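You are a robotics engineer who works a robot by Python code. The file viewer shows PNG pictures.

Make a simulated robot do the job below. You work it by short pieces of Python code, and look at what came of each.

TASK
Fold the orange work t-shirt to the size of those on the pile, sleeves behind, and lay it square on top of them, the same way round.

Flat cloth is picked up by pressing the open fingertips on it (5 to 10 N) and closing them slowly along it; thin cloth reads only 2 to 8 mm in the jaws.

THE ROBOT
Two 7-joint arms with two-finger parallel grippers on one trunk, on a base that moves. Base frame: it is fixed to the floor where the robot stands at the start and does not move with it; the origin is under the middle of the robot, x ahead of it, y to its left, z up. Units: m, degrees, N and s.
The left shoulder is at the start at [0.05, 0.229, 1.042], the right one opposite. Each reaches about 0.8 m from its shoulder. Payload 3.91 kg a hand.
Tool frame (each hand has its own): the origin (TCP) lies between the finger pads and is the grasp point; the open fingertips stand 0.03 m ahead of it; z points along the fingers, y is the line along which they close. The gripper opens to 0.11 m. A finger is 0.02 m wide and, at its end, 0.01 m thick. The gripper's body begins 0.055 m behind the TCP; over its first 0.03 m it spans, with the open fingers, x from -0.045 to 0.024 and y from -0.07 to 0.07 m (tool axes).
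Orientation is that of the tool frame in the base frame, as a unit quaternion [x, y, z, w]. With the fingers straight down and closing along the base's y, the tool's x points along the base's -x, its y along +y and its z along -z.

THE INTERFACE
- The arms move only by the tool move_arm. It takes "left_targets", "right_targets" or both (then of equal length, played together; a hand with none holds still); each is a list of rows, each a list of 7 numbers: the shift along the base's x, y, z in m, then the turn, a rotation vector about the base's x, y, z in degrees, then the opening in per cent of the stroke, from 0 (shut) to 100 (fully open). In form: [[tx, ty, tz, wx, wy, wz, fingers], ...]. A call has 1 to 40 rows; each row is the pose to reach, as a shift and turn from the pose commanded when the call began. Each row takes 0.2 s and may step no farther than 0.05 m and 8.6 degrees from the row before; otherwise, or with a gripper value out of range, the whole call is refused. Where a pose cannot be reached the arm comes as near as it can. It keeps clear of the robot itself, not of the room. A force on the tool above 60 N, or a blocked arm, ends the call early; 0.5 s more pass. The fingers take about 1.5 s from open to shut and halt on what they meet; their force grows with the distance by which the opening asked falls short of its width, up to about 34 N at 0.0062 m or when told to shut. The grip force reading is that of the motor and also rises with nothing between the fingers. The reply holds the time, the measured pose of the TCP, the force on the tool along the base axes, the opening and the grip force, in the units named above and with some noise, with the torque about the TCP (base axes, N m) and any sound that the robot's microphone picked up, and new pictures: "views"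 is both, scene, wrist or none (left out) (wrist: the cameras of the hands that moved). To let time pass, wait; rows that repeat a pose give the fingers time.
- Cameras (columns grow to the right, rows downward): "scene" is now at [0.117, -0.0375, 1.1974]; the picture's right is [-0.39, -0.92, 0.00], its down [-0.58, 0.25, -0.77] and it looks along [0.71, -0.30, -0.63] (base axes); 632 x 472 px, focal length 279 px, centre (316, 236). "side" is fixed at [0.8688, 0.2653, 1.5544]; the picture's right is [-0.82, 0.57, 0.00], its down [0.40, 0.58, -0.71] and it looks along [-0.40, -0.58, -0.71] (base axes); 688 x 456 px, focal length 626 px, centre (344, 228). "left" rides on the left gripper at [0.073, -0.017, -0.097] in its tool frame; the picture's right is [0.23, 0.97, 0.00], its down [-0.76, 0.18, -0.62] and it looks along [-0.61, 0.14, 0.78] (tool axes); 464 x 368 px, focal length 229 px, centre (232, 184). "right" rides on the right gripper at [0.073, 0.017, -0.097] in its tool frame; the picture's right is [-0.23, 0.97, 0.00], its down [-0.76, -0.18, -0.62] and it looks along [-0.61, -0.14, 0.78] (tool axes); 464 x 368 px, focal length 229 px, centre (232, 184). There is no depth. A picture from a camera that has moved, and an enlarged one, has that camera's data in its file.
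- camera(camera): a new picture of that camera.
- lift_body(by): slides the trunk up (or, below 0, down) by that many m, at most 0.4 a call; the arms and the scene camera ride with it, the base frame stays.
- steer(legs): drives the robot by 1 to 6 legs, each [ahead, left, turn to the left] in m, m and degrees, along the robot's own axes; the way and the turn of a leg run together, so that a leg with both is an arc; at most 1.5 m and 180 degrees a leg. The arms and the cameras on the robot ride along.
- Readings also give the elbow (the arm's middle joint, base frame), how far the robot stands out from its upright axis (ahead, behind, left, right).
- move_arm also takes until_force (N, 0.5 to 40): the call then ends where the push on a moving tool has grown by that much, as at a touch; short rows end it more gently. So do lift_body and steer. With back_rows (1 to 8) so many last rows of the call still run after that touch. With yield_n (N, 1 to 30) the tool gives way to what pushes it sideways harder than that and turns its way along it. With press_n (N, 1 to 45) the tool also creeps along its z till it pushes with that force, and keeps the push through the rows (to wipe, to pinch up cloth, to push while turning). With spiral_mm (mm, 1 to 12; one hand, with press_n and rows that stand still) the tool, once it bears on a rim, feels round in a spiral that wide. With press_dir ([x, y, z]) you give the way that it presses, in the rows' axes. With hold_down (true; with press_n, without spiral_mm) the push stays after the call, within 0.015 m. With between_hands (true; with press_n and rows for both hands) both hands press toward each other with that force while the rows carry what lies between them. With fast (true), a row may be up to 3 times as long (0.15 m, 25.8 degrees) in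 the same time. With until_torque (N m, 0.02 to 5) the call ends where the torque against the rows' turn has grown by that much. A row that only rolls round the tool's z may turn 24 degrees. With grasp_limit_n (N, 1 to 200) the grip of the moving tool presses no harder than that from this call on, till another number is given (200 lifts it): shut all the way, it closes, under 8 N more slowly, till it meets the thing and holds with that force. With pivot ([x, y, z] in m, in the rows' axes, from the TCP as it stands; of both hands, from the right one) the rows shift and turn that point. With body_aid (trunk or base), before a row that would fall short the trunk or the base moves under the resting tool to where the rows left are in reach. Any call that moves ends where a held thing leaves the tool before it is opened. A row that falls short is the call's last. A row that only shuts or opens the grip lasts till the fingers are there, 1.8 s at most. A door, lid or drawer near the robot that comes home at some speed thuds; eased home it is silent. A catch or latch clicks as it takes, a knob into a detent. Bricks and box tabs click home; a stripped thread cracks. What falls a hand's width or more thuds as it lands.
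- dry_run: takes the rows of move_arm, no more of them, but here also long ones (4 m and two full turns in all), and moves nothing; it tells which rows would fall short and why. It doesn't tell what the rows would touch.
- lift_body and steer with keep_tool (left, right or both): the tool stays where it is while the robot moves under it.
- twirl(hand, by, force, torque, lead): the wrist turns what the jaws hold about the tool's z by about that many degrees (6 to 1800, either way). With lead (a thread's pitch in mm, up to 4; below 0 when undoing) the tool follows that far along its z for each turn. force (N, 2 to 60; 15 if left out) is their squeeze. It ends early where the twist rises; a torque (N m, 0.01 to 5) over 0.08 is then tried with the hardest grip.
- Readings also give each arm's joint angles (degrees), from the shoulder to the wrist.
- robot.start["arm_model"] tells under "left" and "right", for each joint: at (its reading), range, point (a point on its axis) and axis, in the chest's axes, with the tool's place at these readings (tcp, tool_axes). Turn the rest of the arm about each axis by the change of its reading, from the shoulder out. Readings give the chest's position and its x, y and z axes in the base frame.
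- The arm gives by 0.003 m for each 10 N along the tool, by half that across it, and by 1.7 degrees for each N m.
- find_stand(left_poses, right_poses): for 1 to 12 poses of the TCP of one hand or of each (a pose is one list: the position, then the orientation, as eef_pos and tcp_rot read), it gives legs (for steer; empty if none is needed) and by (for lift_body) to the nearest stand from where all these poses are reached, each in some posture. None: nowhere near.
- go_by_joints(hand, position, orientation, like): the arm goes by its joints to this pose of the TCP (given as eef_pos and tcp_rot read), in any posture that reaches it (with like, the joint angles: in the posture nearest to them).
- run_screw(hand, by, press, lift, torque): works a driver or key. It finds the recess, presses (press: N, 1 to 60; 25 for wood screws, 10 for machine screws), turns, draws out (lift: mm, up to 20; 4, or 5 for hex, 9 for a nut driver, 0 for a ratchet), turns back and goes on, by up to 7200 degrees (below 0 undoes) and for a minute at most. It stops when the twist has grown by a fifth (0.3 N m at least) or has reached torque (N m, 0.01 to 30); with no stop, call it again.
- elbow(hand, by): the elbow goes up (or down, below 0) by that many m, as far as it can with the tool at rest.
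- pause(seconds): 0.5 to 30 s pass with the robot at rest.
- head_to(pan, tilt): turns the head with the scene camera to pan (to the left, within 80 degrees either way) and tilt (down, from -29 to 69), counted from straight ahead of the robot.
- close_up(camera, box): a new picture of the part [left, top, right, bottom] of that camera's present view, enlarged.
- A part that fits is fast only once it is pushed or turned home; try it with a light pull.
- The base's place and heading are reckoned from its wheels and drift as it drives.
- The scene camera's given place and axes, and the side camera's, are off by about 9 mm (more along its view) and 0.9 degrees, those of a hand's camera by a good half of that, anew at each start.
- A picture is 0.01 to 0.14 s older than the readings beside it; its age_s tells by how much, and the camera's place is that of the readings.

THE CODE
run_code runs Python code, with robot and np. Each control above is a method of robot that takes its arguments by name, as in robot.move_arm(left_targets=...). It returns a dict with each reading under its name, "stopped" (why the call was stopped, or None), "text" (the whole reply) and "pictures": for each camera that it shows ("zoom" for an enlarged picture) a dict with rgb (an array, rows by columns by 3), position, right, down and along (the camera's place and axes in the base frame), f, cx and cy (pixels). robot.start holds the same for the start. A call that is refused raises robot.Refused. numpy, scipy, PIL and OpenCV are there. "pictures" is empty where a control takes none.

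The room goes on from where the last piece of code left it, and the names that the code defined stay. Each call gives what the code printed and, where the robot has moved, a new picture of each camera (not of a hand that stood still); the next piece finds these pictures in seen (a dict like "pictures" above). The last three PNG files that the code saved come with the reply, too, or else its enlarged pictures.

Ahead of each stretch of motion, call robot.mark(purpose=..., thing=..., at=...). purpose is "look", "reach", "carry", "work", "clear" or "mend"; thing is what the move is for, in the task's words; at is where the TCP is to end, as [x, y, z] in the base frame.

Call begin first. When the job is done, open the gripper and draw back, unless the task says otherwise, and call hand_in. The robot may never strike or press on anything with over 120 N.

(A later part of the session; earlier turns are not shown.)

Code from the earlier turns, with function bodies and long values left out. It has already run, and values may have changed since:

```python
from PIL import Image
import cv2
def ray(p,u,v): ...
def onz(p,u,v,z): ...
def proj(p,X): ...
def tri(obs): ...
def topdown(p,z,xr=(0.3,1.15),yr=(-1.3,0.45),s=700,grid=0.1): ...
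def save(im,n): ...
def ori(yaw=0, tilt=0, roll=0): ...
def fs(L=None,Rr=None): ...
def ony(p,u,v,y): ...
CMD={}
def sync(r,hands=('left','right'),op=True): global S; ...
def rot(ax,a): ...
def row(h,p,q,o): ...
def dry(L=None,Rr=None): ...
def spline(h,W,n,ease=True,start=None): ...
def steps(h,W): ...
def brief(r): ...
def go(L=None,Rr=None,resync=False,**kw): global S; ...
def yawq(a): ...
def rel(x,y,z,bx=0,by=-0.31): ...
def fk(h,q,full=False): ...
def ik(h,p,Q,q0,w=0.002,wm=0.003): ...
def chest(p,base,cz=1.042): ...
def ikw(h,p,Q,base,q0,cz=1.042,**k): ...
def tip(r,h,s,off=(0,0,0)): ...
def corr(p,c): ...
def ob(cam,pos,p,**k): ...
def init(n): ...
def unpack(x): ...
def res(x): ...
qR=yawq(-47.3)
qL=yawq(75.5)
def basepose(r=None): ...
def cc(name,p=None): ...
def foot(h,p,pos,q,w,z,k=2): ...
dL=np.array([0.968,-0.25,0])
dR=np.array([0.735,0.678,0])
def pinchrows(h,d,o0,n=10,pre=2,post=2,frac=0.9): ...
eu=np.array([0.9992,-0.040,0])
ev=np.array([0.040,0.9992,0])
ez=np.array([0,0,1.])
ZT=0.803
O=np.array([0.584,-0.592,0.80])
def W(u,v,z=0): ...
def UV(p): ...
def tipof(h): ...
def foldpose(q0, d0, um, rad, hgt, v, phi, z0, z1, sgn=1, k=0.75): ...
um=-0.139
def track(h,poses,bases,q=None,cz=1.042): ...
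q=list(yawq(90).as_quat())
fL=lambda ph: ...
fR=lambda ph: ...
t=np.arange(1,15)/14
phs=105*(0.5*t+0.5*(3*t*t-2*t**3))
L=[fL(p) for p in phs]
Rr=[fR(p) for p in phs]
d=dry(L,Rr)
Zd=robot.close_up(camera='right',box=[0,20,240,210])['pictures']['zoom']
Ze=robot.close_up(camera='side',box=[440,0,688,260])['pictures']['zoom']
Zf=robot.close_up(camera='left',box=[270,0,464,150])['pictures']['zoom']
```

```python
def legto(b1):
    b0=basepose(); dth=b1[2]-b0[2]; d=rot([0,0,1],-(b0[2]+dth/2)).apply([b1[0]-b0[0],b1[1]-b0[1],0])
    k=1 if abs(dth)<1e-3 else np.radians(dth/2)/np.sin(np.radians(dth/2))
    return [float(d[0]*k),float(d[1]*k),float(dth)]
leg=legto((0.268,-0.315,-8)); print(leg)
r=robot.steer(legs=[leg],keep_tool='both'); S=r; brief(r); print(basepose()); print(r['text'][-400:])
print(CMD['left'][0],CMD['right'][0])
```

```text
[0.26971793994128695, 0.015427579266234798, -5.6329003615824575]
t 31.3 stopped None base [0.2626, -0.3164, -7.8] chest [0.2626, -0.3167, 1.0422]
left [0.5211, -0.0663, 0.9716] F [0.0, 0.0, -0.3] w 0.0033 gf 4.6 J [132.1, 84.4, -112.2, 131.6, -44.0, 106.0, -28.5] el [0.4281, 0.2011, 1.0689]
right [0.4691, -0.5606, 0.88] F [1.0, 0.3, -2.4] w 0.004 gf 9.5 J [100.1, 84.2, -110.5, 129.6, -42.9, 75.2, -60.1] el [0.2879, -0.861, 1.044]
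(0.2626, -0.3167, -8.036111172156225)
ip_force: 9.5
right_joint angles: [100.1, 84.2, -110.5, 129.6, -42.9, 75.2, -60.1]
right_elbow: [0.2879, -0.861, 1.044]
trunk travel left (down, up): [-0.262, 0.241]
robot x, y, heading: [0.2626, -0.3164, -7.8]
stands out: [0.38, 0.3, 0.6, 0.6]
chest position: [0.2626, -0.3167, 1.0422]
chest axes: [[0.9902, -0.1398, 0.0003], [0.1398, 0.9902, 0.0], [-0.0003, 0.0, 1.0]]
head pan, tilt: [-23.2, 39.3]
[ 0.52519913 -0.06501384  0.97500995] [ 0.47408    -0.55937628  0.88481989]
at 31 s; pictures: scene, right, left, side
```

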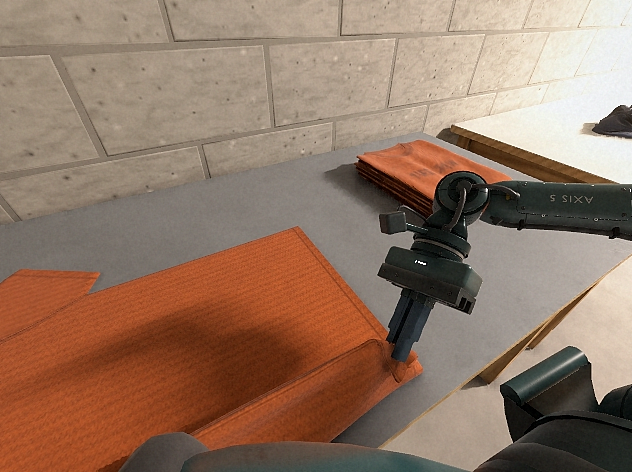

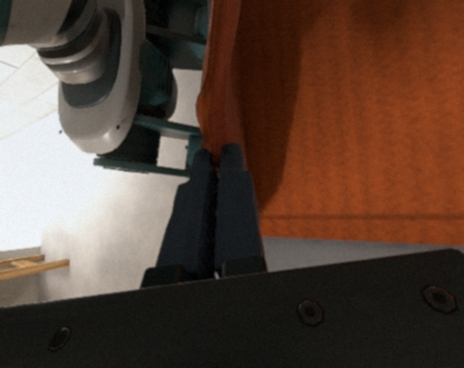

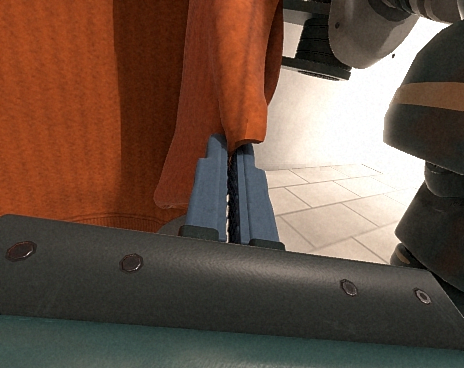

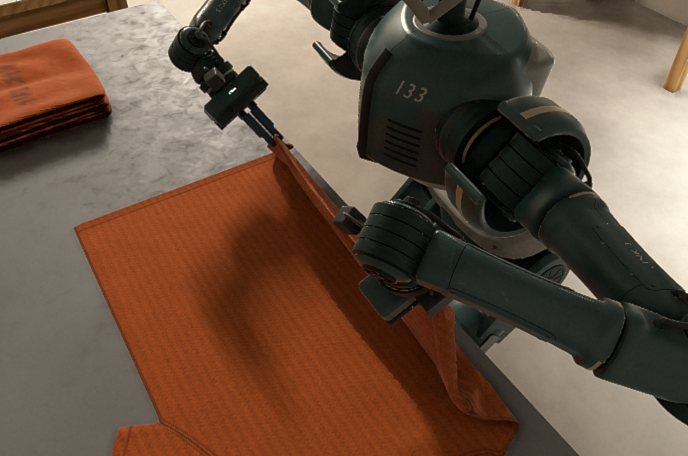

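```python
sync(S,op=False)
for n,uv in dict(hemF=(75,228),apF=(161,422),slFl=(118,428)).items(): print(n,onz(cc('side'),*uv,ZT).round(3),UV(onz(cc('side'),*uv,ZT)))
for n,uv in dict(hemF=(299,226),apF=(88,293),slFl=(102,272),slFt=(21,269)).items(): print(n,onz(cc('scene'),*uv,ZT).round(3),UV(onz(cc('scene'),*uv,ZT)))
print(UV(tipof('left')),UV(tipof('right')))
```

```text
hemF [ 0.825 -0.605  0.803] [ 0.2411 -0.0029  0.003 ]
apF [ 0.842 -0.192  0.803] [0.2414 0.4098 0.003 ]
slFl [ 0.89  -0.215  0.803] [0.2909 0.3888 0.003 ]
hemF [ 0.822 -0.602  0.803] [ 0.2386 -0.0009  0.003 ]
apF [ 0.843 -0.188  0.803] [0.2428 0.4136 0.003 ]
slFl [ 0.889 -0.211  0.803] [0.2892 0.3933 0.003 ]
slFt [ 0.977 -0.079  0.803] [0.3724 0.5287 0.003 ]
[-0.0971  0.5166  0.1454] [-0.1271  0.0477  0.0616]
at 31 s; pictures: none, as the robot has not moved
```

```python
O=O-0.004*eu
fL=lambda ph: foldpose(qL,dL,um,0.178,0.150,0.517,ph,0.048,0.022)
fR=lambda ph: foldpose(qR,dR,um,0.065,0.063,0.049,ph,0.022,0.021)
t=np.arange(1,12)/11; phs=105+75*(0.5*t+0.5*(3*t*t-2*t**3))
L=[fL(p) for p in phs]; Rr=[fR(p) for p in phs]
print(steps('left',L),steps('right',Rr)); d=dry(L,Rr); print(d)
if 'every row' in d: r=go(L,Rr)
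save(topdown(cc('side',robot.camera(camera='side')['pictures']['side']),ZT+0.005,xr=(0.35,1.05),yr=(-0.75,0.25),s=1000),'a.png')
```

```text
(np.float64(0.0236), np.float64(2.64)) (np.float64(0.0079), np.float64(6.02))
every row is in reach
left err 0.0009 0.3
right err 0.0002 0.2
t 34.9 stopped None base [0.2626, -0.3163, -7.8] chest [0.2627, -0.3171, 1.0393]
left [0.6606, -0.0737, 0.8425] F [-0.1, 0.1, 0.2] w 0.0033 gf 4.3 J [106.0, 54.2, -124.4, 91.0, -47.0, 99.7, -43.5] el [0.5671, 0.116, 1.082]
right [0.5223, -0.5553, 0.8423] F [1.7, 0.1, -1.8] w 0.004 gf 9.2 J [102.8, 63.7, -117.4, 116.8, -45.9, 77.2, -11.1] el [0.3928, -0.8391, 1.0641]
wall 15.3
["left joints allow a turn about the tool's z of: [130.0, -220.0]", "right joints allow a turn about the tool's z of: [190.0, -170.0]"]
at 35 s; pictures: scene, right, left, side, a.png
```

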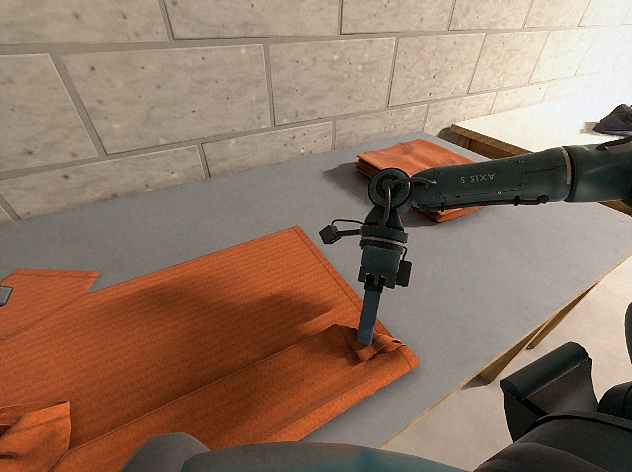

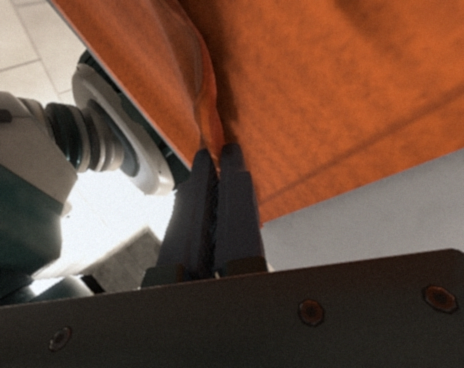

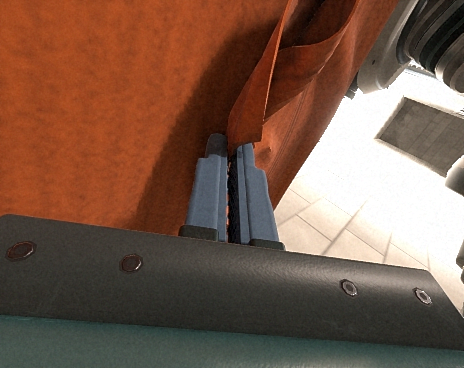

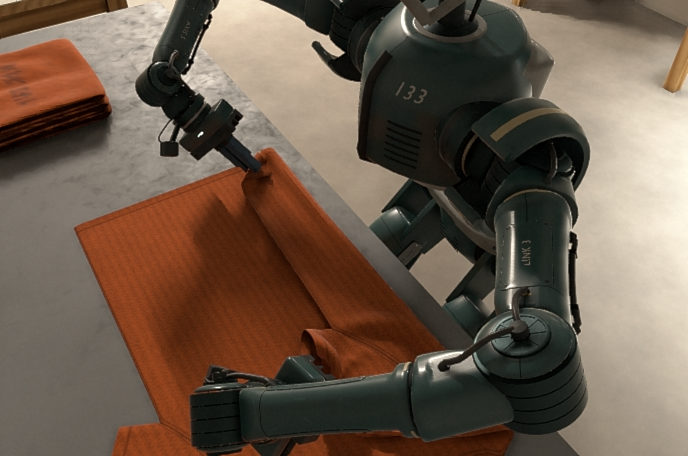

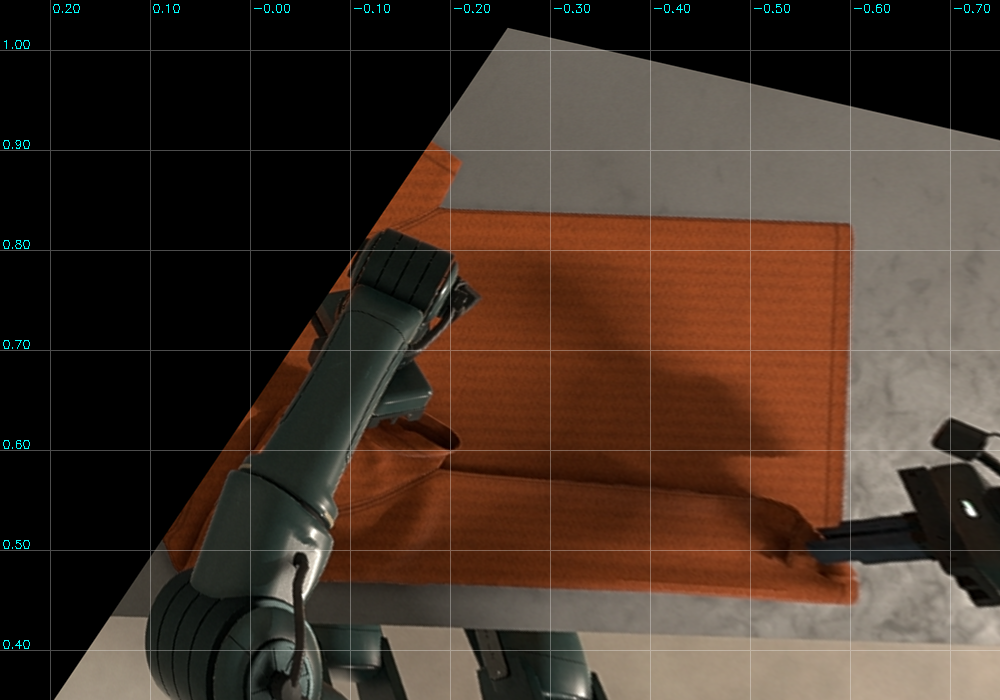

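```python
def release(h,op=28,out=0.07,up=0.03,n1=4,n2=6):
    p,q,_=CMD[h]; y=q.apply([0,1,0]); y=y if y[2]>0 else -y
    d=-q.apply([0,0,1]); d[2]=0; d/=np.linalg.norm(d)
    Wp=[]
    for i in range(1,n1+1):
        o=op*i/n1; Wp.append([p+y*0.4*o/100*0.11,q,o])
    p1=Wp[-1][0]
    for i in range(1,n2+1):
        s=i/n2; Wp.append([p1+d*out*s+ez*up*s*s,q,op+(46-op)*max(0,s-0.5)*2])
    return Wp
L=release('left',out=0.075); Rr=release('right',out=0.075)
d=dry(L,Rr); print(d)
robot.mark(purpose='clear',thing='orange t-shirt, near flap',at=list(L[-1][0]))
if 'every row' in d: r=go(L,Rr)
```

```text
every row is in reach
left err 0.0007 0.3
right err 0.0003 0.3
t 38.2 stopped None base [0.2626, -0.3163, -7.8] chest [0.263, -0.3167, 1.0424]
left [0.7264, -0.0621, 0.8816] F [-0.3, 0.1, 0.0] w 0.0512 gf 0.1 J [105.3, 46.1, -122.0, 71.5, -45.0, 110.1, -51.0] el [0.594, 0.0809, 1.092]
right [0.5676, -0.604, 0.8808] F [1.8, 0.1, -1.8] w 0.0512 gf 0.0 J [104.8, 62.9, -113.9, 103.5, -41.8, 89.8, -16.8] el [0.3963, -0.8372, 1.0749]
wall 9.4
["left joints allow a turn about the tool's z of: [120.0, -230.0]", "right joints allow a turn about the tool's z of: [200.0, -160.0]"]
at 38 s; pictures: scene, right, left, side
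```

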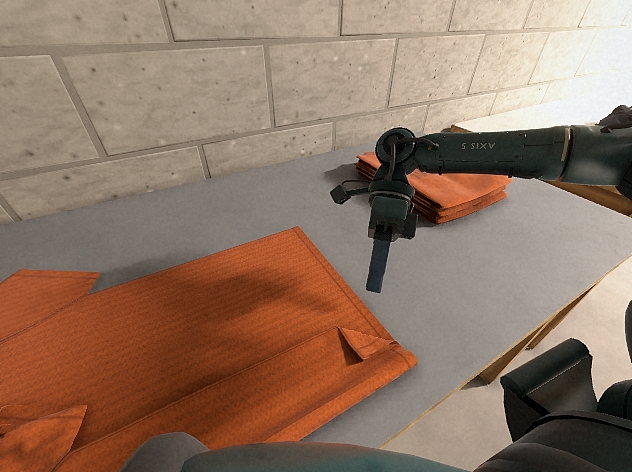

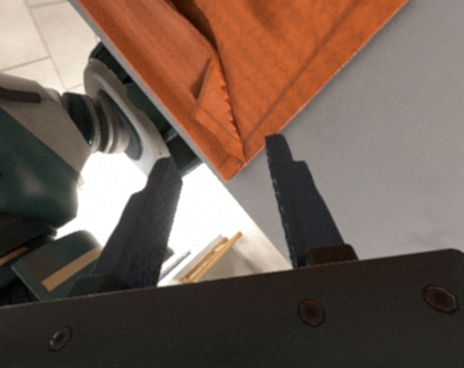

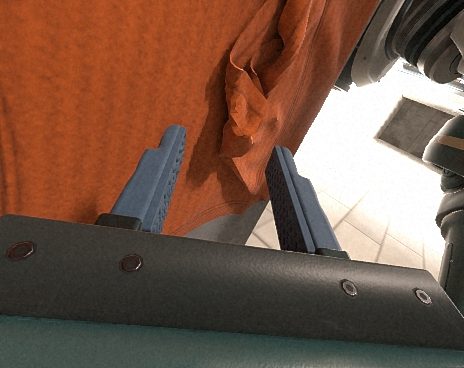

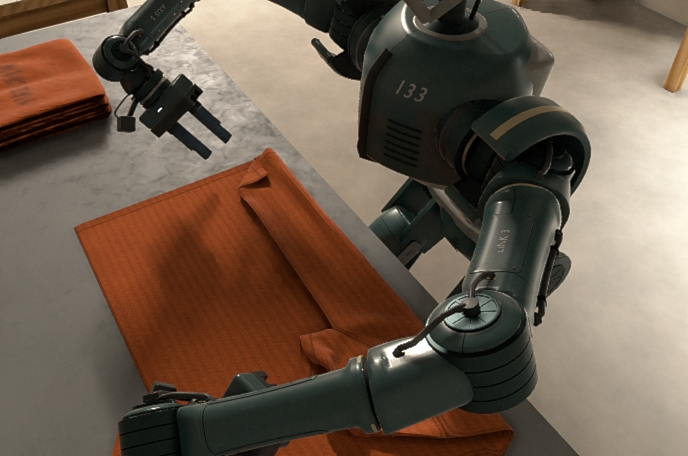

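```python
robot.mark(purpose='look',thing='orange t-shirt, near flap',at=list(CMD['left'][0]))
r=robot.head_to(pan=10,tilt=52); S=r
PS=r['pictures']['scene']
z=robot.close_up(camera='scene',box=[60,200,320,400]); Zg=z['pictures']['zoom']
z=robot.close_up(camera='side',box=[205,135,315,215]); Zh=z['pictures']['zoom']
z=robot.close_up(camera='left',box=[170,0,370,230]); Zi=z['pictures']['zoom']
```

```text
at 40 s; pictures: scene, side, 109_zoom.png, 110_zoom.png, 111_zoom.png
```

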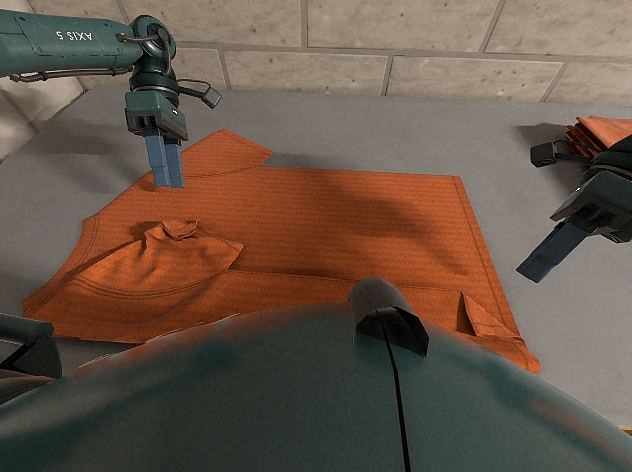

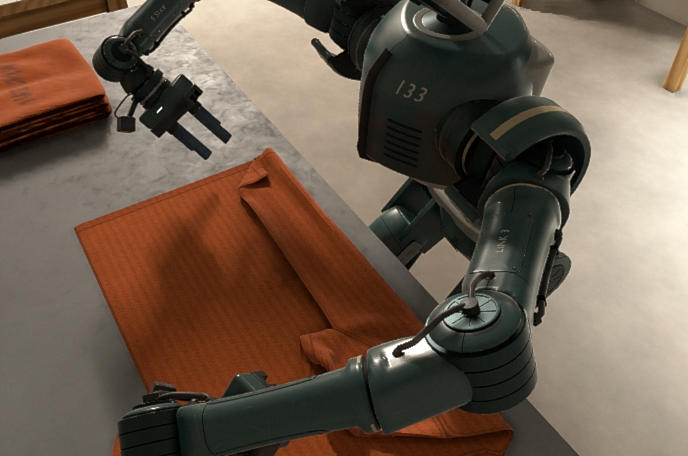

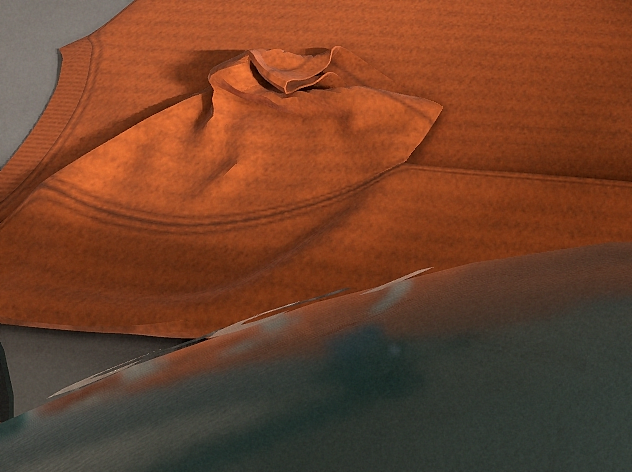

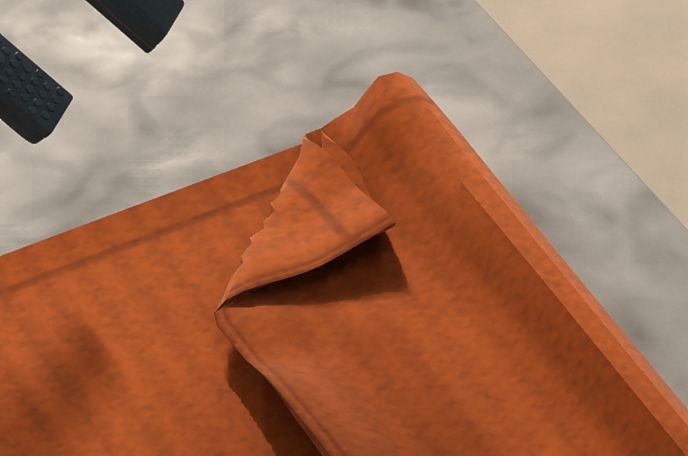

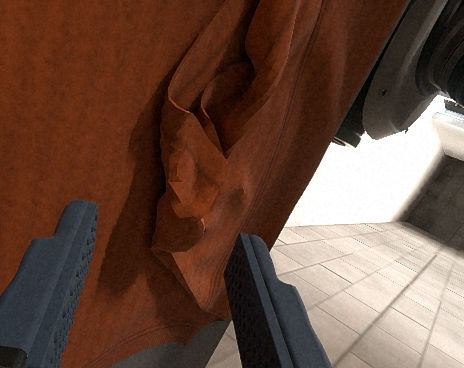

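```python
Zj=robot.close_up(camera='scene',box=[430,275,560,385])['pictures']['zoom']
Zk=robot.close_up(camera='right',box=[160,30,290,190])['pictures']['zoom']
save(topdown(cc('scene',PS),ZT+0.005,xr=(0.4,1.05),yr=(-0.7,0.2),s=1200,grid=0.05),'a.png')
Image.fromarray(Zj['rgb']).save('b.png');Image.fromarray(Zk['rgb']).save('c.png')
```

```text
at 40 s; pictures: a.png, b.png, c.png
```

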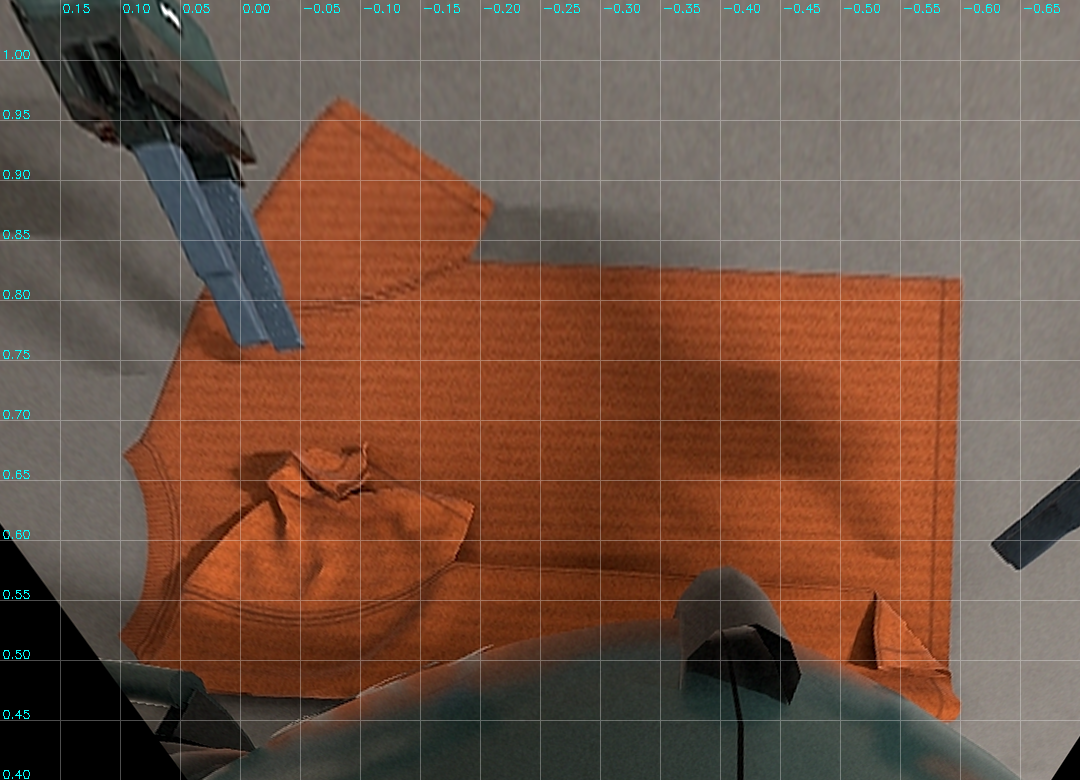

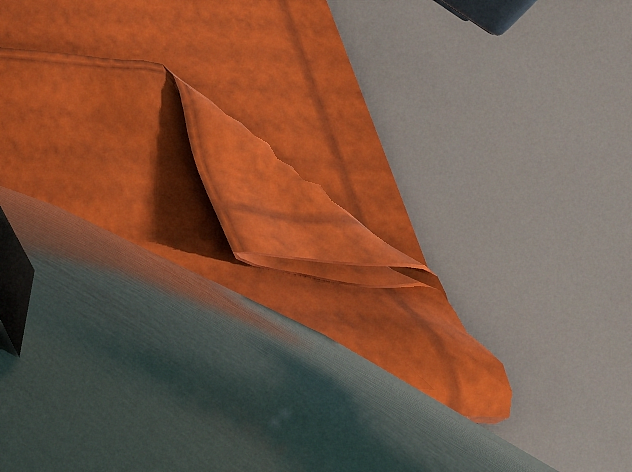

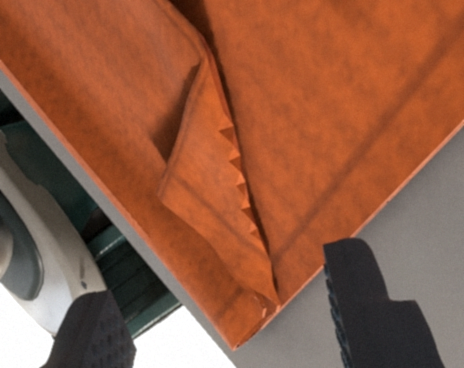

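```python
for n,ob_ in dict(tip=[(cc('side',Zh),395,224),(cc('scene',Zj),236,258),(cc('right',Zk),160,197)],
 sideend=[(cc('side',Zh),218,310),(cc('scene',Zj),164,66),(cc('right',Zk),207,48)],
 hemend=[(cc('side',Zh),318,132),(cc('scene',Zj),437,278),(cc('right',Zk),278,305)],
 fold=[(cc('side',Zh),392,74),(cc('scene',Zj),500,420),(cc('right',Zk),234,348)],
 sl1=[(cc('scene',Zg),287,93),(cc('left',Zi),226,158)],sl2=[(cc('scene',Zg),250,52),(cc('left',Zi),157,232)],sl3=[(cc('scene',Zg),335,47),(cc('left',Zi),168,98)],sl4=[(cc('scene',Zg),209,76),(cc('left',Zi),210,308)]).items():
    X,e=tri(ob_); print(n,X,UV(X),e)
```

```text
tip [ 0.4925 -0.5284  0.8154] [-0.09    0.0599  0.0154] [0.0018, 0.0017, 0.0003]
sideend [ 0.5586 -0.5269  0.8107] [-0.024   0.064   0.0107] [0.0027, 0.0011, 0.0024]
hemend [ 0.4892 -0.5933  0.8065] [-0.0907 -0.0051  0.0065] [0.0021, 0.0011, 0.0014]
fold [ 0.4527 -0.5932  0.8142] [-0.1271 -0.0065  0.0142] [0.0062, 0.0058, 0.0014]
sl1 [ 0.6264 -0.0913  0.822 ] [0.0263 0.502  0.022 ] [0.0002, 0.0002]
sl2 [ 0.6635 -0.0493  0.8209] [0.0617 0.5454 0.0209] [0.0025, 0.0025]
sl3 [ 0.6759 -0.1083  0.8131] [0.0765 0.487  0.0131] [0.0012, 0.0012]
sl4 [ 0.6335 -0.0276  0.845 ] [0.0309 0.5659 0.045 ] [0.0188, 0.0188]
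at 40 s; pictures: none, as the robot has not moved
```

```python
qL2=rot(ez,24.4)*qL; qR2=rot(ez,-90)*qR
dL2=rot(ez,24.4).apply(dL); dR2=rot(ez,-90).apply(dR); print(dL2,dR2)
qLs=rot(np.cross(ez,dL2),-1)*qL2; qRs=rot(np.cross(ez,dR2),-1)*qR2
sL=W(0.004,0.503,0.045); sR=W(-0.102,0.071,0.043)
L=spline('left',[[sL+ez*0.04+dL2*0.02,rot(np.cross(ez,dL2),10)*qL2,5],[sL+ez*0.02,qLs,2],[sL,qLs,2]],11)
Rr=spline('right',[[sR+ez*0.04+dR2*0.02,rot(np.cross(ez,dR2),10)*qR2,5],[sR+ez*0.02,qRs,2],[sR,qRs,2]],11)
print(steps('left',L),steps('right',Rr)); d=dry(L,Rr); print(d)
robot.mark(purpose='mend',thing='orange t-shirt, stroke the turned-back sleeve tip and hem corner flat',at=list(sL))
if 'every row' in d: r=go(L,Rr)
```

```text
[0.98481789 0.17221417 0.        ] [ 0.678 -0.735  0.   ]
(np.float64(0.0176), np.float64(5.61)) (np.float64(0.0176), np.float64(5.61))
right hand would fall short: row 9, 10, 11 (row 9: joint 4 at its end (1 is at the shoulder); short by 0.014 m and 5.0 degrees; the last pose is in reach with the trunk moved by 0.1 m; with body_aid the robot looks for a place from which the rows are in reach)
at 40 s; pictures: scene, side
```

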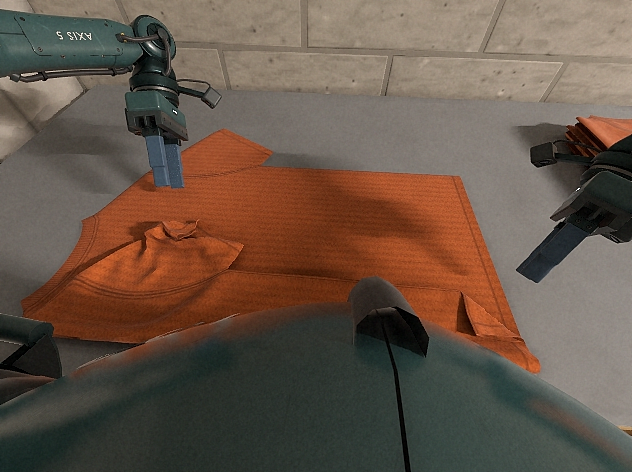

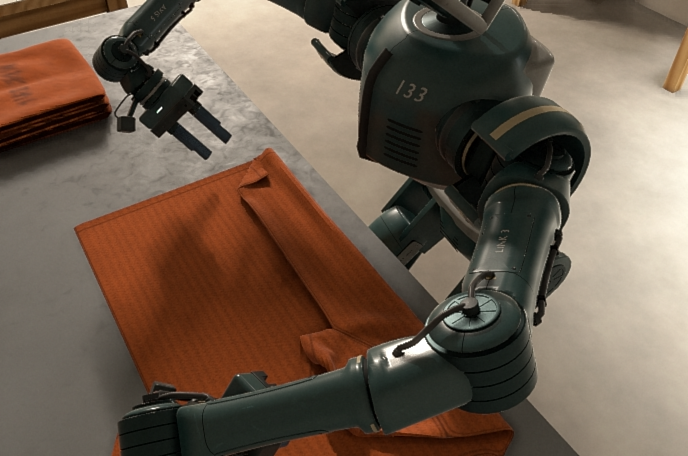

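```python
for lean in (10,14,18):
    qRs=rot(dR2,lean)*rot(np.cross(ez,dR2),-1)*qR2
    if qRs.apply([0,0,1])[0]>0: qRs=rot(dR2,-lean)*rot(np.cross(ez,dR2),-1)*qR2
    sR=W(-0.102,0.071,0.014)-qRs.apply([0,0,0.03])
    Rr=spline('right',[[sR+ez*0.04+dR2*0.02,rot(np.cross(ez,dR2),10)*qRs,5],[sR+ez*0.02,qRs,2],[sR,qRs,2]],11)
    d=dry(L,Rr+[]); d2=dry(None,Rr+[[sR-ez*0.012,qRs,2]]); print(lean,qRs.apply([0,0,1]),d,d2)
    if 'every row' in d and 'every row' in d2: break
if 'every row' in d: r=go(L,Rr)
```

```text
10 [-0.11578451 -0.13054899 -0.98465776] every row is in reach every row is in reach
left err 0.0001 0.1
right err 0.0007 0.2
t 42.3 stopped None base [0.2626, -0.3163, -7.8] chest [0.2629, -0.3166, 1.0421]
left [0.6042, -0.0894, 0.8449] F [0.0, 0.0, 0.0] w 0.0026 gf 0.2 J [118.6, 74.3, -122.7, 137.9, -89.6, 80.9, -10.5] el [0.478, 0.181, 1.08]
right [0.484, -0.5128, 0.843] F [-0.2, 0.2, 0.3] w 0.0017 gf 0.1 J [116.9, 39.6, -119.5, 142.5, -79.4, 74.7, 43.9] el [0.48, -0.7648, 1.146]
wall 2.1
["left joints allow a turn about the tool's z of: [160.0, -180.0]", "right joints allow a turn about the tool's z of: [130.0, -210.0]"]
at 42 s; pictures: scene, right, left, side
```

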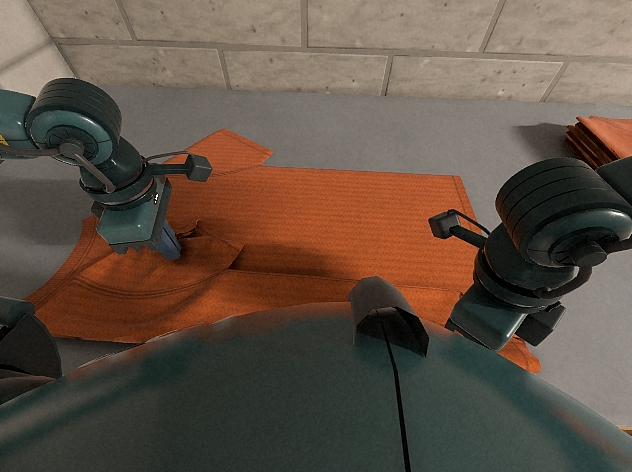

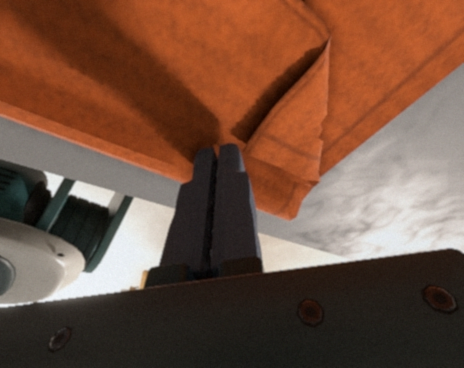

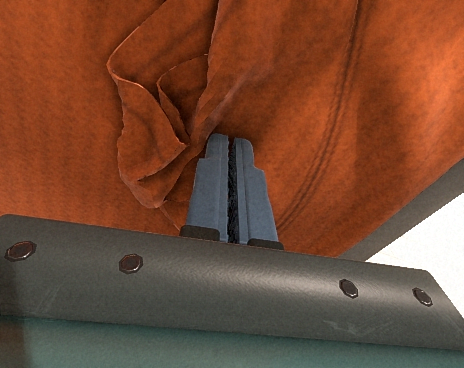

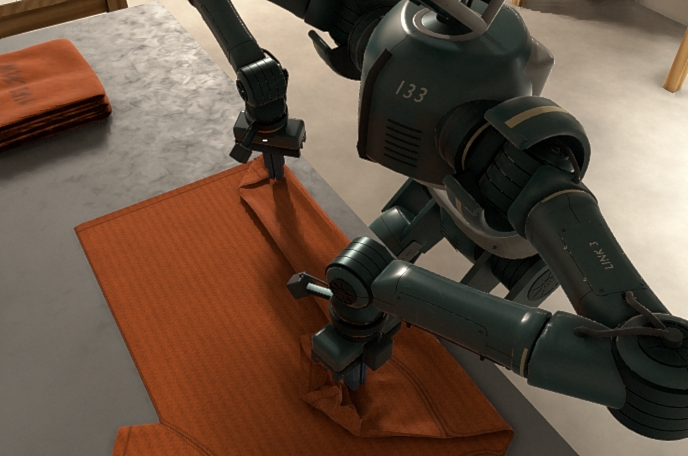

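```python
def spread(h,d,o1,n=12,pre=0):
    p,q,o0=CMD[h]; y=q.apply([0,1,0]); y=y if y@d>0 else -y
    return [[p,q,o0]]*pre+[[p+y*(o1-o0)*i/n/100*0.11/2,q,o0+(o1-o0)*i/n] for i in range(1,n+1)]
p,q,o=CMD['left']; L=[[p-ez*0.006,q,o]]*5
p,q,o=CMD['right']; Rr=[[p-ez*0.006,q,o]]*5
r=go(L,Rr,press_n=3,resync=True)
r=go(spread('left',dL2,96),spread('right',dR2,96),press_n=3,resync=True)
```

```text
left err 0.0037 0.1
right err 0.0033 0.2
t 43.5 stopped None base [0.2626, -0.3163, -7.8] chest [0.2629, -0.3166, 1.0421]
left [0.6046, -0.0894, 0.8353] F [-0.1, 0.2, 1.9] w 0.0026 gf 0.1 J [117.1, 74.0, -123.4, 137.8, -91.4, 79.6, -10.2] el [0.48, 0.18, 1.0782]
right [0.4836, -0.513, 0.8343] F [-0.4, 0.3, 1.6] w 0.0017 gf 0.1 J [115.5, 39.2, -120.5, 142.4, -81.4, 74.0, 44.5] el [0.4838, -0.764, 1.141]
wall 5.3
["left joints allow a turn about the tool's z of: [160.0, -180.0]", "right joints allow a turn about the tool's z of: [140.0, -210.0]"]
left err 0.001 0.2
right err 0.0011 0.4
t 46.3 stopped None base [0.2626, -0.3163, -7.8] chest [0.2629, -0.3165, 1.0421]
left [0.6549, -0.08, 0.8368] F [-0.7, -0.1, 0.8] w 0.1056 gf 0.2 J [115.1, 70.5, -121.5, 127.0, -89.0, 78.5, -17.6] el [0.4959, 0.171, 1.083]
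right [0.5186, -0.5509, 0.8341] F [-0.9, 1.2, 3.1] w 0.1056 gf 1.2 J [116.2, 47.3, -123.1, 136.7, -82.2, 77.0, 31.6] el [0.4529, -0.7942, 1.1299]
wall 16.2
["left joints allow a turn about the tool's z of: [150.0, -190.0]", "right joints allow a turn about the tool's z of: [140.0, -200.0]"]
at 46 s; pictures: scene, right, left, side
```

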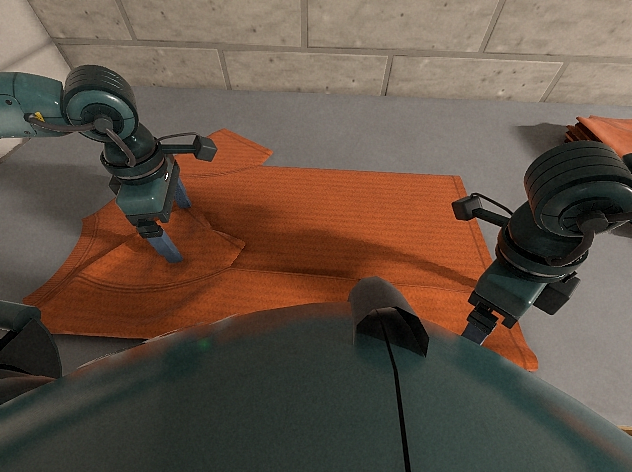

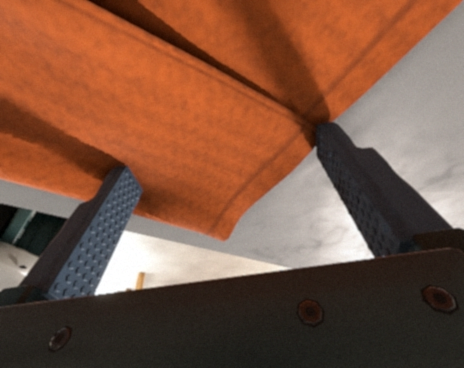

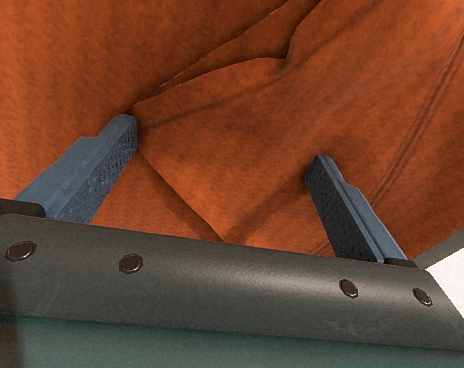

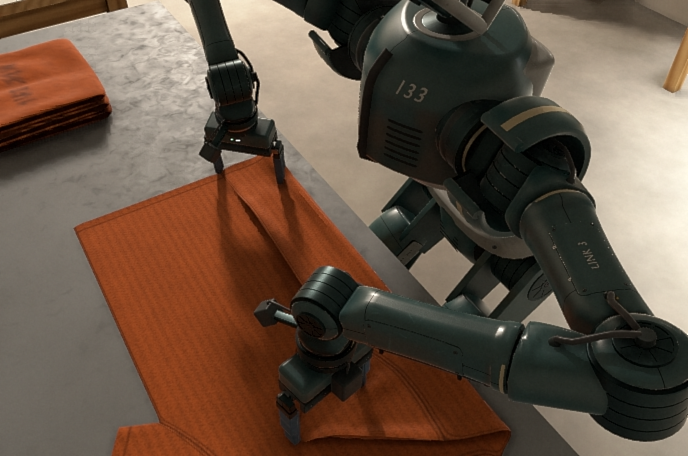

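```python
pL=np.array([0.975,-0.080,0.833])-0.048*dL2; pR=np.array([0.823,-0.602,0.831])-0.048*dR2
L=spline('left',[[CMD['left'][0]+ez*0.035,CMD['left'][1],96],[(CMD['left'][0]+pL)/2+ez*0.07,qL2,60],[pL+ez*0.04,qL2,46]],15)
Rr=spline('right',[[CMD['right'][0]+ez*0.035,CMD['right'][1],96],[(CMD['right'][0]+pR)/2+ez*0.07,qR2,60],[pR+ez*0.04,qR2,46]],15)
print(steps('left',L),steps('right',Rr)); d=dry(L,Rr); print(d); print(dry(L+[[pL-ez*0.004,qL2,46]],Rr+[[pR-ez*0.004,qR2,46]]))
robot.mark(purpose='reach',thing='orange t-shirt, far sleeve tip and hem corner',at=list(pL))
if 'every row' in d: r=go(L,Rr)
```

```text
(np.float64(0.0337), np.float64(0.2)) (np.float64(0.0336), np.float64(1.82))
every row is in reach
every row is in reach
left err 0.001 0.3
right err 0.001 0.5
t 49.9 stopped None base [0.2626, -0.3163, -7.8] chest [0.2632, -0.3167, 1.0429]
left [0.9281, -0.0888, 0.8722] F [-0.1, 0.0, 0.3] w 0.0508 gf 0.1 J [99.4, 28.0, -111.7, 41.4, -71.4, 85.3, -61.2] el [0.6401, -0.0089, 1.0819]
right [0.791, -0.5672, 0.8703] F [-0.1, 0.1, -0.1] w 0.0502 gf 0.1 J [106.1, 27.5, -114.0, 74.3, -72.0, 78.8, -8.8] el [0.5351, -0.715, 1.113]
wall 5.8
["left joints allow a turn about the tool's z of: [110.0, -240.0]", "right joints allow a turn about the tool's z of: [190.0, -160.0]"]
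at 50 s; pictures: scene, right, left, side
```

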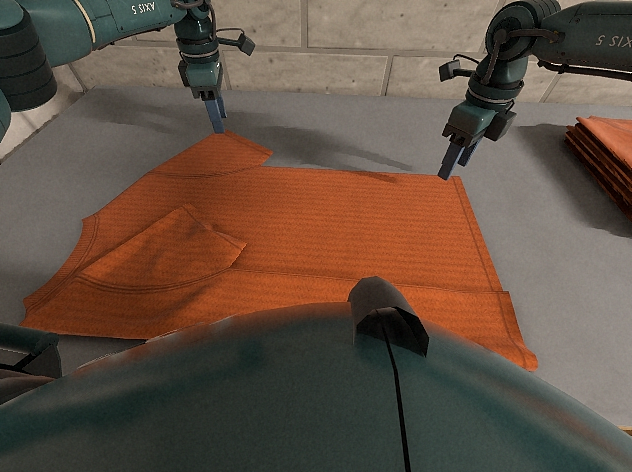

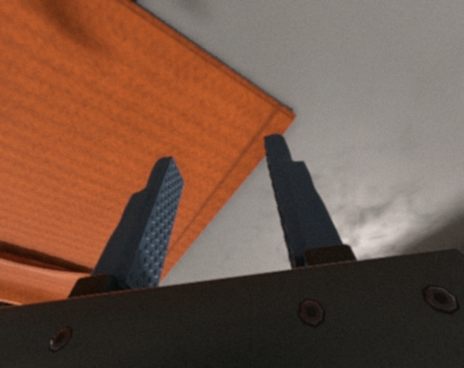

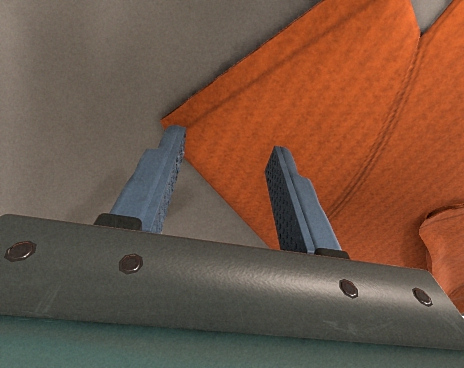

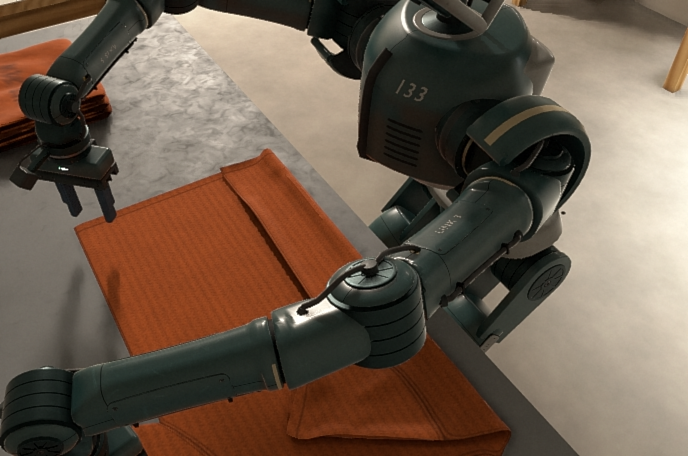

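```python
save(foot('left',cc('left'),pL,qL2,0.05,0.803),'a.png');save(foot('right',cc('right'),pR,qR2,0.05,0.803),'b.png')
print(onz(cc('left'),160,120,0.803),onz(cc('right'),296,115,0.803))
def shirtview(p,z,ur=(-0.2,0.42),vr=(-0.08,0.76),s=1200,grid=0.05):
    us=np.arange(ur[1],ur[0],-1/s); vs=np.arange(vr[1],vr[0],-1/s)
    V,U=np.meshgrid(vs,us)
    D=O+U[...,None]*eu+V[...,None]*ev+ez*(z-O[2])-p['position']
    w=D@p['along']; w=np.where(w>0.01,w,np.nan)
    u=p['cx']+p['f']*(D@p['right'])/w; v=p['cy']+p['f']*(D@p['down'])/w
    im=cv2.remap(p['rgb'],np.nan_to_num(u,nan=-9).astype('f4')-.5,np.nan_to_num(v,nan=-9).astype('f4')-.5,cv2.INTER_CUBIC)
    im=np.ascontiguousarray(im); ov=im.copy()
    for x in np.arange(np.ceil(ur[0]/grid)*grid,ur[1],grid):
        r=int(round((ur[1]-x)*s)); cv2.line(ov,(0,r),(im.shape[1],r),(255,255,255),1)
        for I in (im,ov): cv2.putText(I,'%.2f'%x,(2,r-2),0,0.4,(0,255,255),1)
    for y in np.arange(np.ceil(vr[0]/grid)*grid,vr[1],grid):
        c=int(round((vr[1]-y)*s)); cv2.line(ov,(c,0),(c,im.shape[0]),(255,255,255),1)
        for I in (im,ov): cv2.putText(I,'%.2f'%y,(c+2,12),0,0.4,(0,255,255),1)
    return cv2.addWeighted(im,0.75,ov,0.25,0)
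save(np.vstack([shirtview(cc('scene'),0.806,ur=(-0.2,0.3)),shirtview(cc('side'),0.806,ur=(-0.2,0.3))]),'c.png')
```

```text
[ 0.97660633 -0.07274872  0.803     ] [ 0.82866686 -0.60884872  0.803     ]
at 50 s; pictures: a.png, b.png, c.png
```

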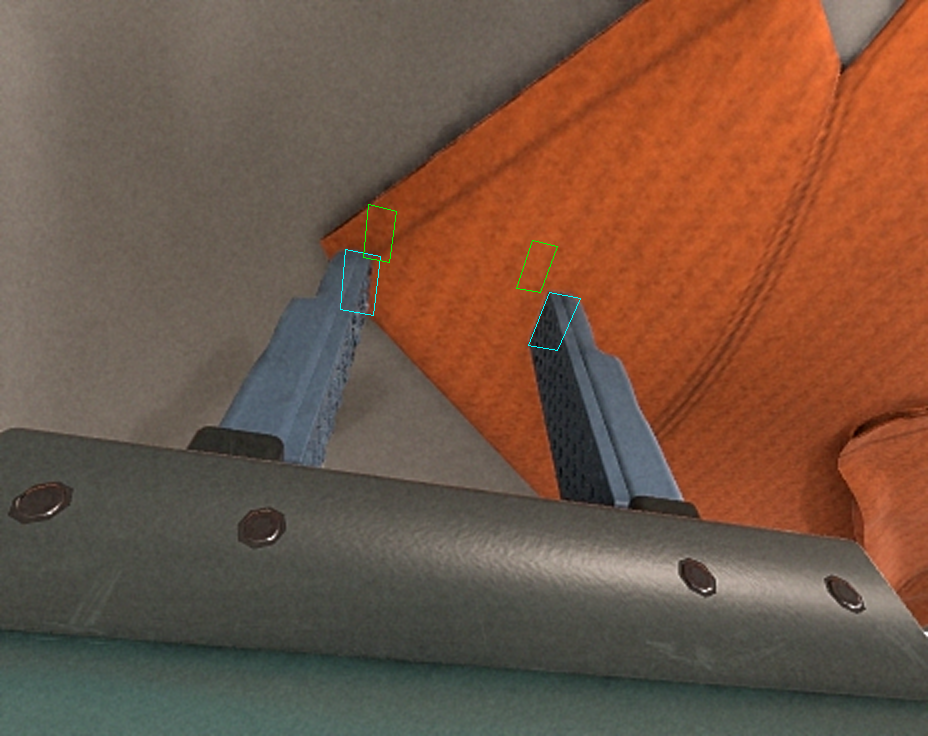

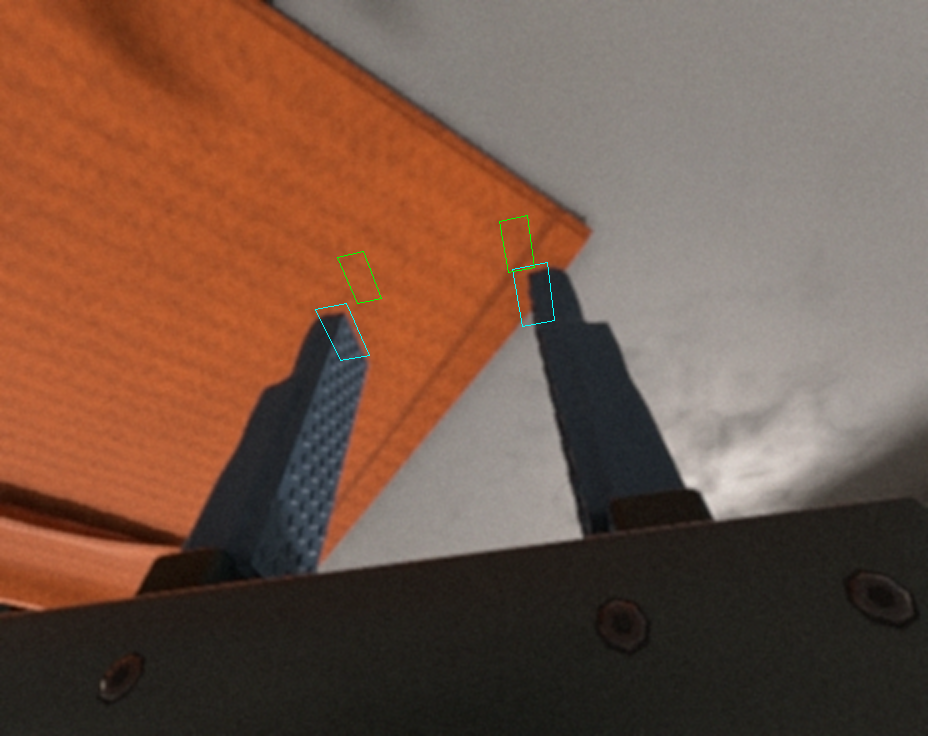

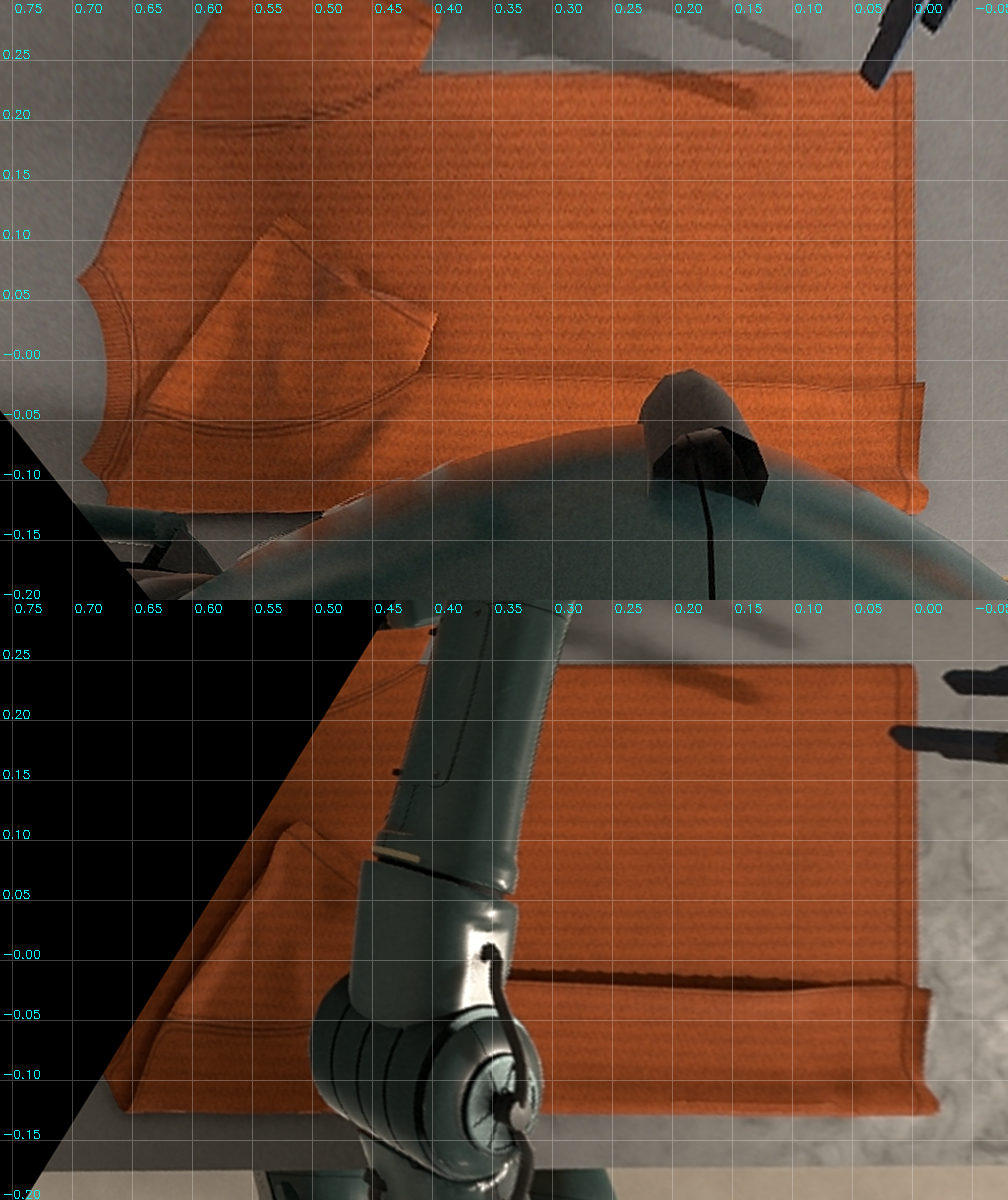

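```python
pL=np.array([0.9766,-0.0735,0.833])-0.048*dL2; pR=np.array([0.826,-0.606,0.831])-0.048*dR2
L=spline('left',[[pL+[0,0,0.005],qL2,46]],4); Rr=spline('right',[[pR+[0,0,0.005],qR2,46]],4)
r=go(L,Rr)
robot.mark(purpose='work',thing='orange t-shirt, pinch far sleeve tip and hem corner',at=list(pL-dL2*0.023))
r=go([CMD['left']]*5,[CMD['right']]*5,press_n=7,resync=True)
r=go(pinchrows('left',-dL2,46,pre=1),pinchrows('right',-dR2,46,pre=1),press_n=7,resync=True)
print(UV(tipof('left')),UV(tipof('right')))
```

```text
left err 0.0008 0.4
right err 0.0006 0.5
t 51.2 stopped None base [0.2626, -0.3163, -7.8] chest [0.2631, -0.3168, 1.0429]
left [0.9296, -0.0824, 0.8376] F [-0.2, 0.2, 0.1] w 0.0508 gf 0.1 J [95.8, 28.1, -111.7, 40.5, -72.0, 82.1, -62.2] el [0.6411, -0.0079, 1.064]
right [0.7936, -0.5712, 0.8357] F [-0.2, 0.2, 0.1] w 0.0502 gf 0.1 J [102.4, 27.2, -114.9, 73.2, -73.9, 75.5, -9.3] el [0.5388, -0.714, 1.0961]
wall 1.9
["left joints allow a turn about the tool's z of: [110.0, -240.0]", "right joints allow a turn about the tool's z of: [190.0, -160.0]"]
left err 0.0048 0.3
right err 0.0065 0.5
t 52.3 stopped None base [0.2626, -0.3164, -7.8] chest [0.2617, -0.3168, 1.0431]
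left [0.9294, -0.0822, 0.8332] F [-0.1, 0.5, 7.2] w 0.0512 gf 0.1 J [95.2, 28.0, -111.6, 40.1, -72.1, 81.4, -62.4] el [0.6421, -0.0081, 1.061]
right [0.7936, -0.5712, 0.8295] F [-0.6, -0.4, 9.0] w 0.0502 gf 0.6 J [101.7, 27.2, -115.0, 73.0, -74.3, 74.7, -9.3] el [0.54, -0.7141, 1.092]
wall 5.6
["left joints allow a turn about the tool's z of: [110.0, -240.0]", "right joints allow a turn about the tool's z of: [190.0, -160.0]"]
left err 0.0012 0.3
right err 0.0009 0.3
t 55.1 stopped None base [0.2626, -0.3163, -7.8] chest [0.2621, -0.3169, 1.0429]
left [0.9082, -0.0862, 0.8334] F [1.7, 0.5, 7.6] w 0.0043 gf 5.6 J [97.6, 33.5, -112.4, 52.8, -73.8, 79.4, -55.5] el [0.631, 0.0199, 1.0709]
right [0.779, -0.5548, 0.8296] F [1.0, -1.4, 6.3] w 0.0033 gf 10.9 J [102.7, 27.8, -115.1, 78.4, -75.3, 73.9, -4.4] el [0.538, -0.7161, 1.097]
wall 15.7
["left joints allow a turn about the tool's z of: [110.0, -230.0]", "right joints allow a turn about the tool's z of: [180.0, -160.0]"]
[0.3078 0.5183 0.0034] [ 0.1976  0.0448 -0.0004]
at 55 s; pictures: scene, right, left, side
```

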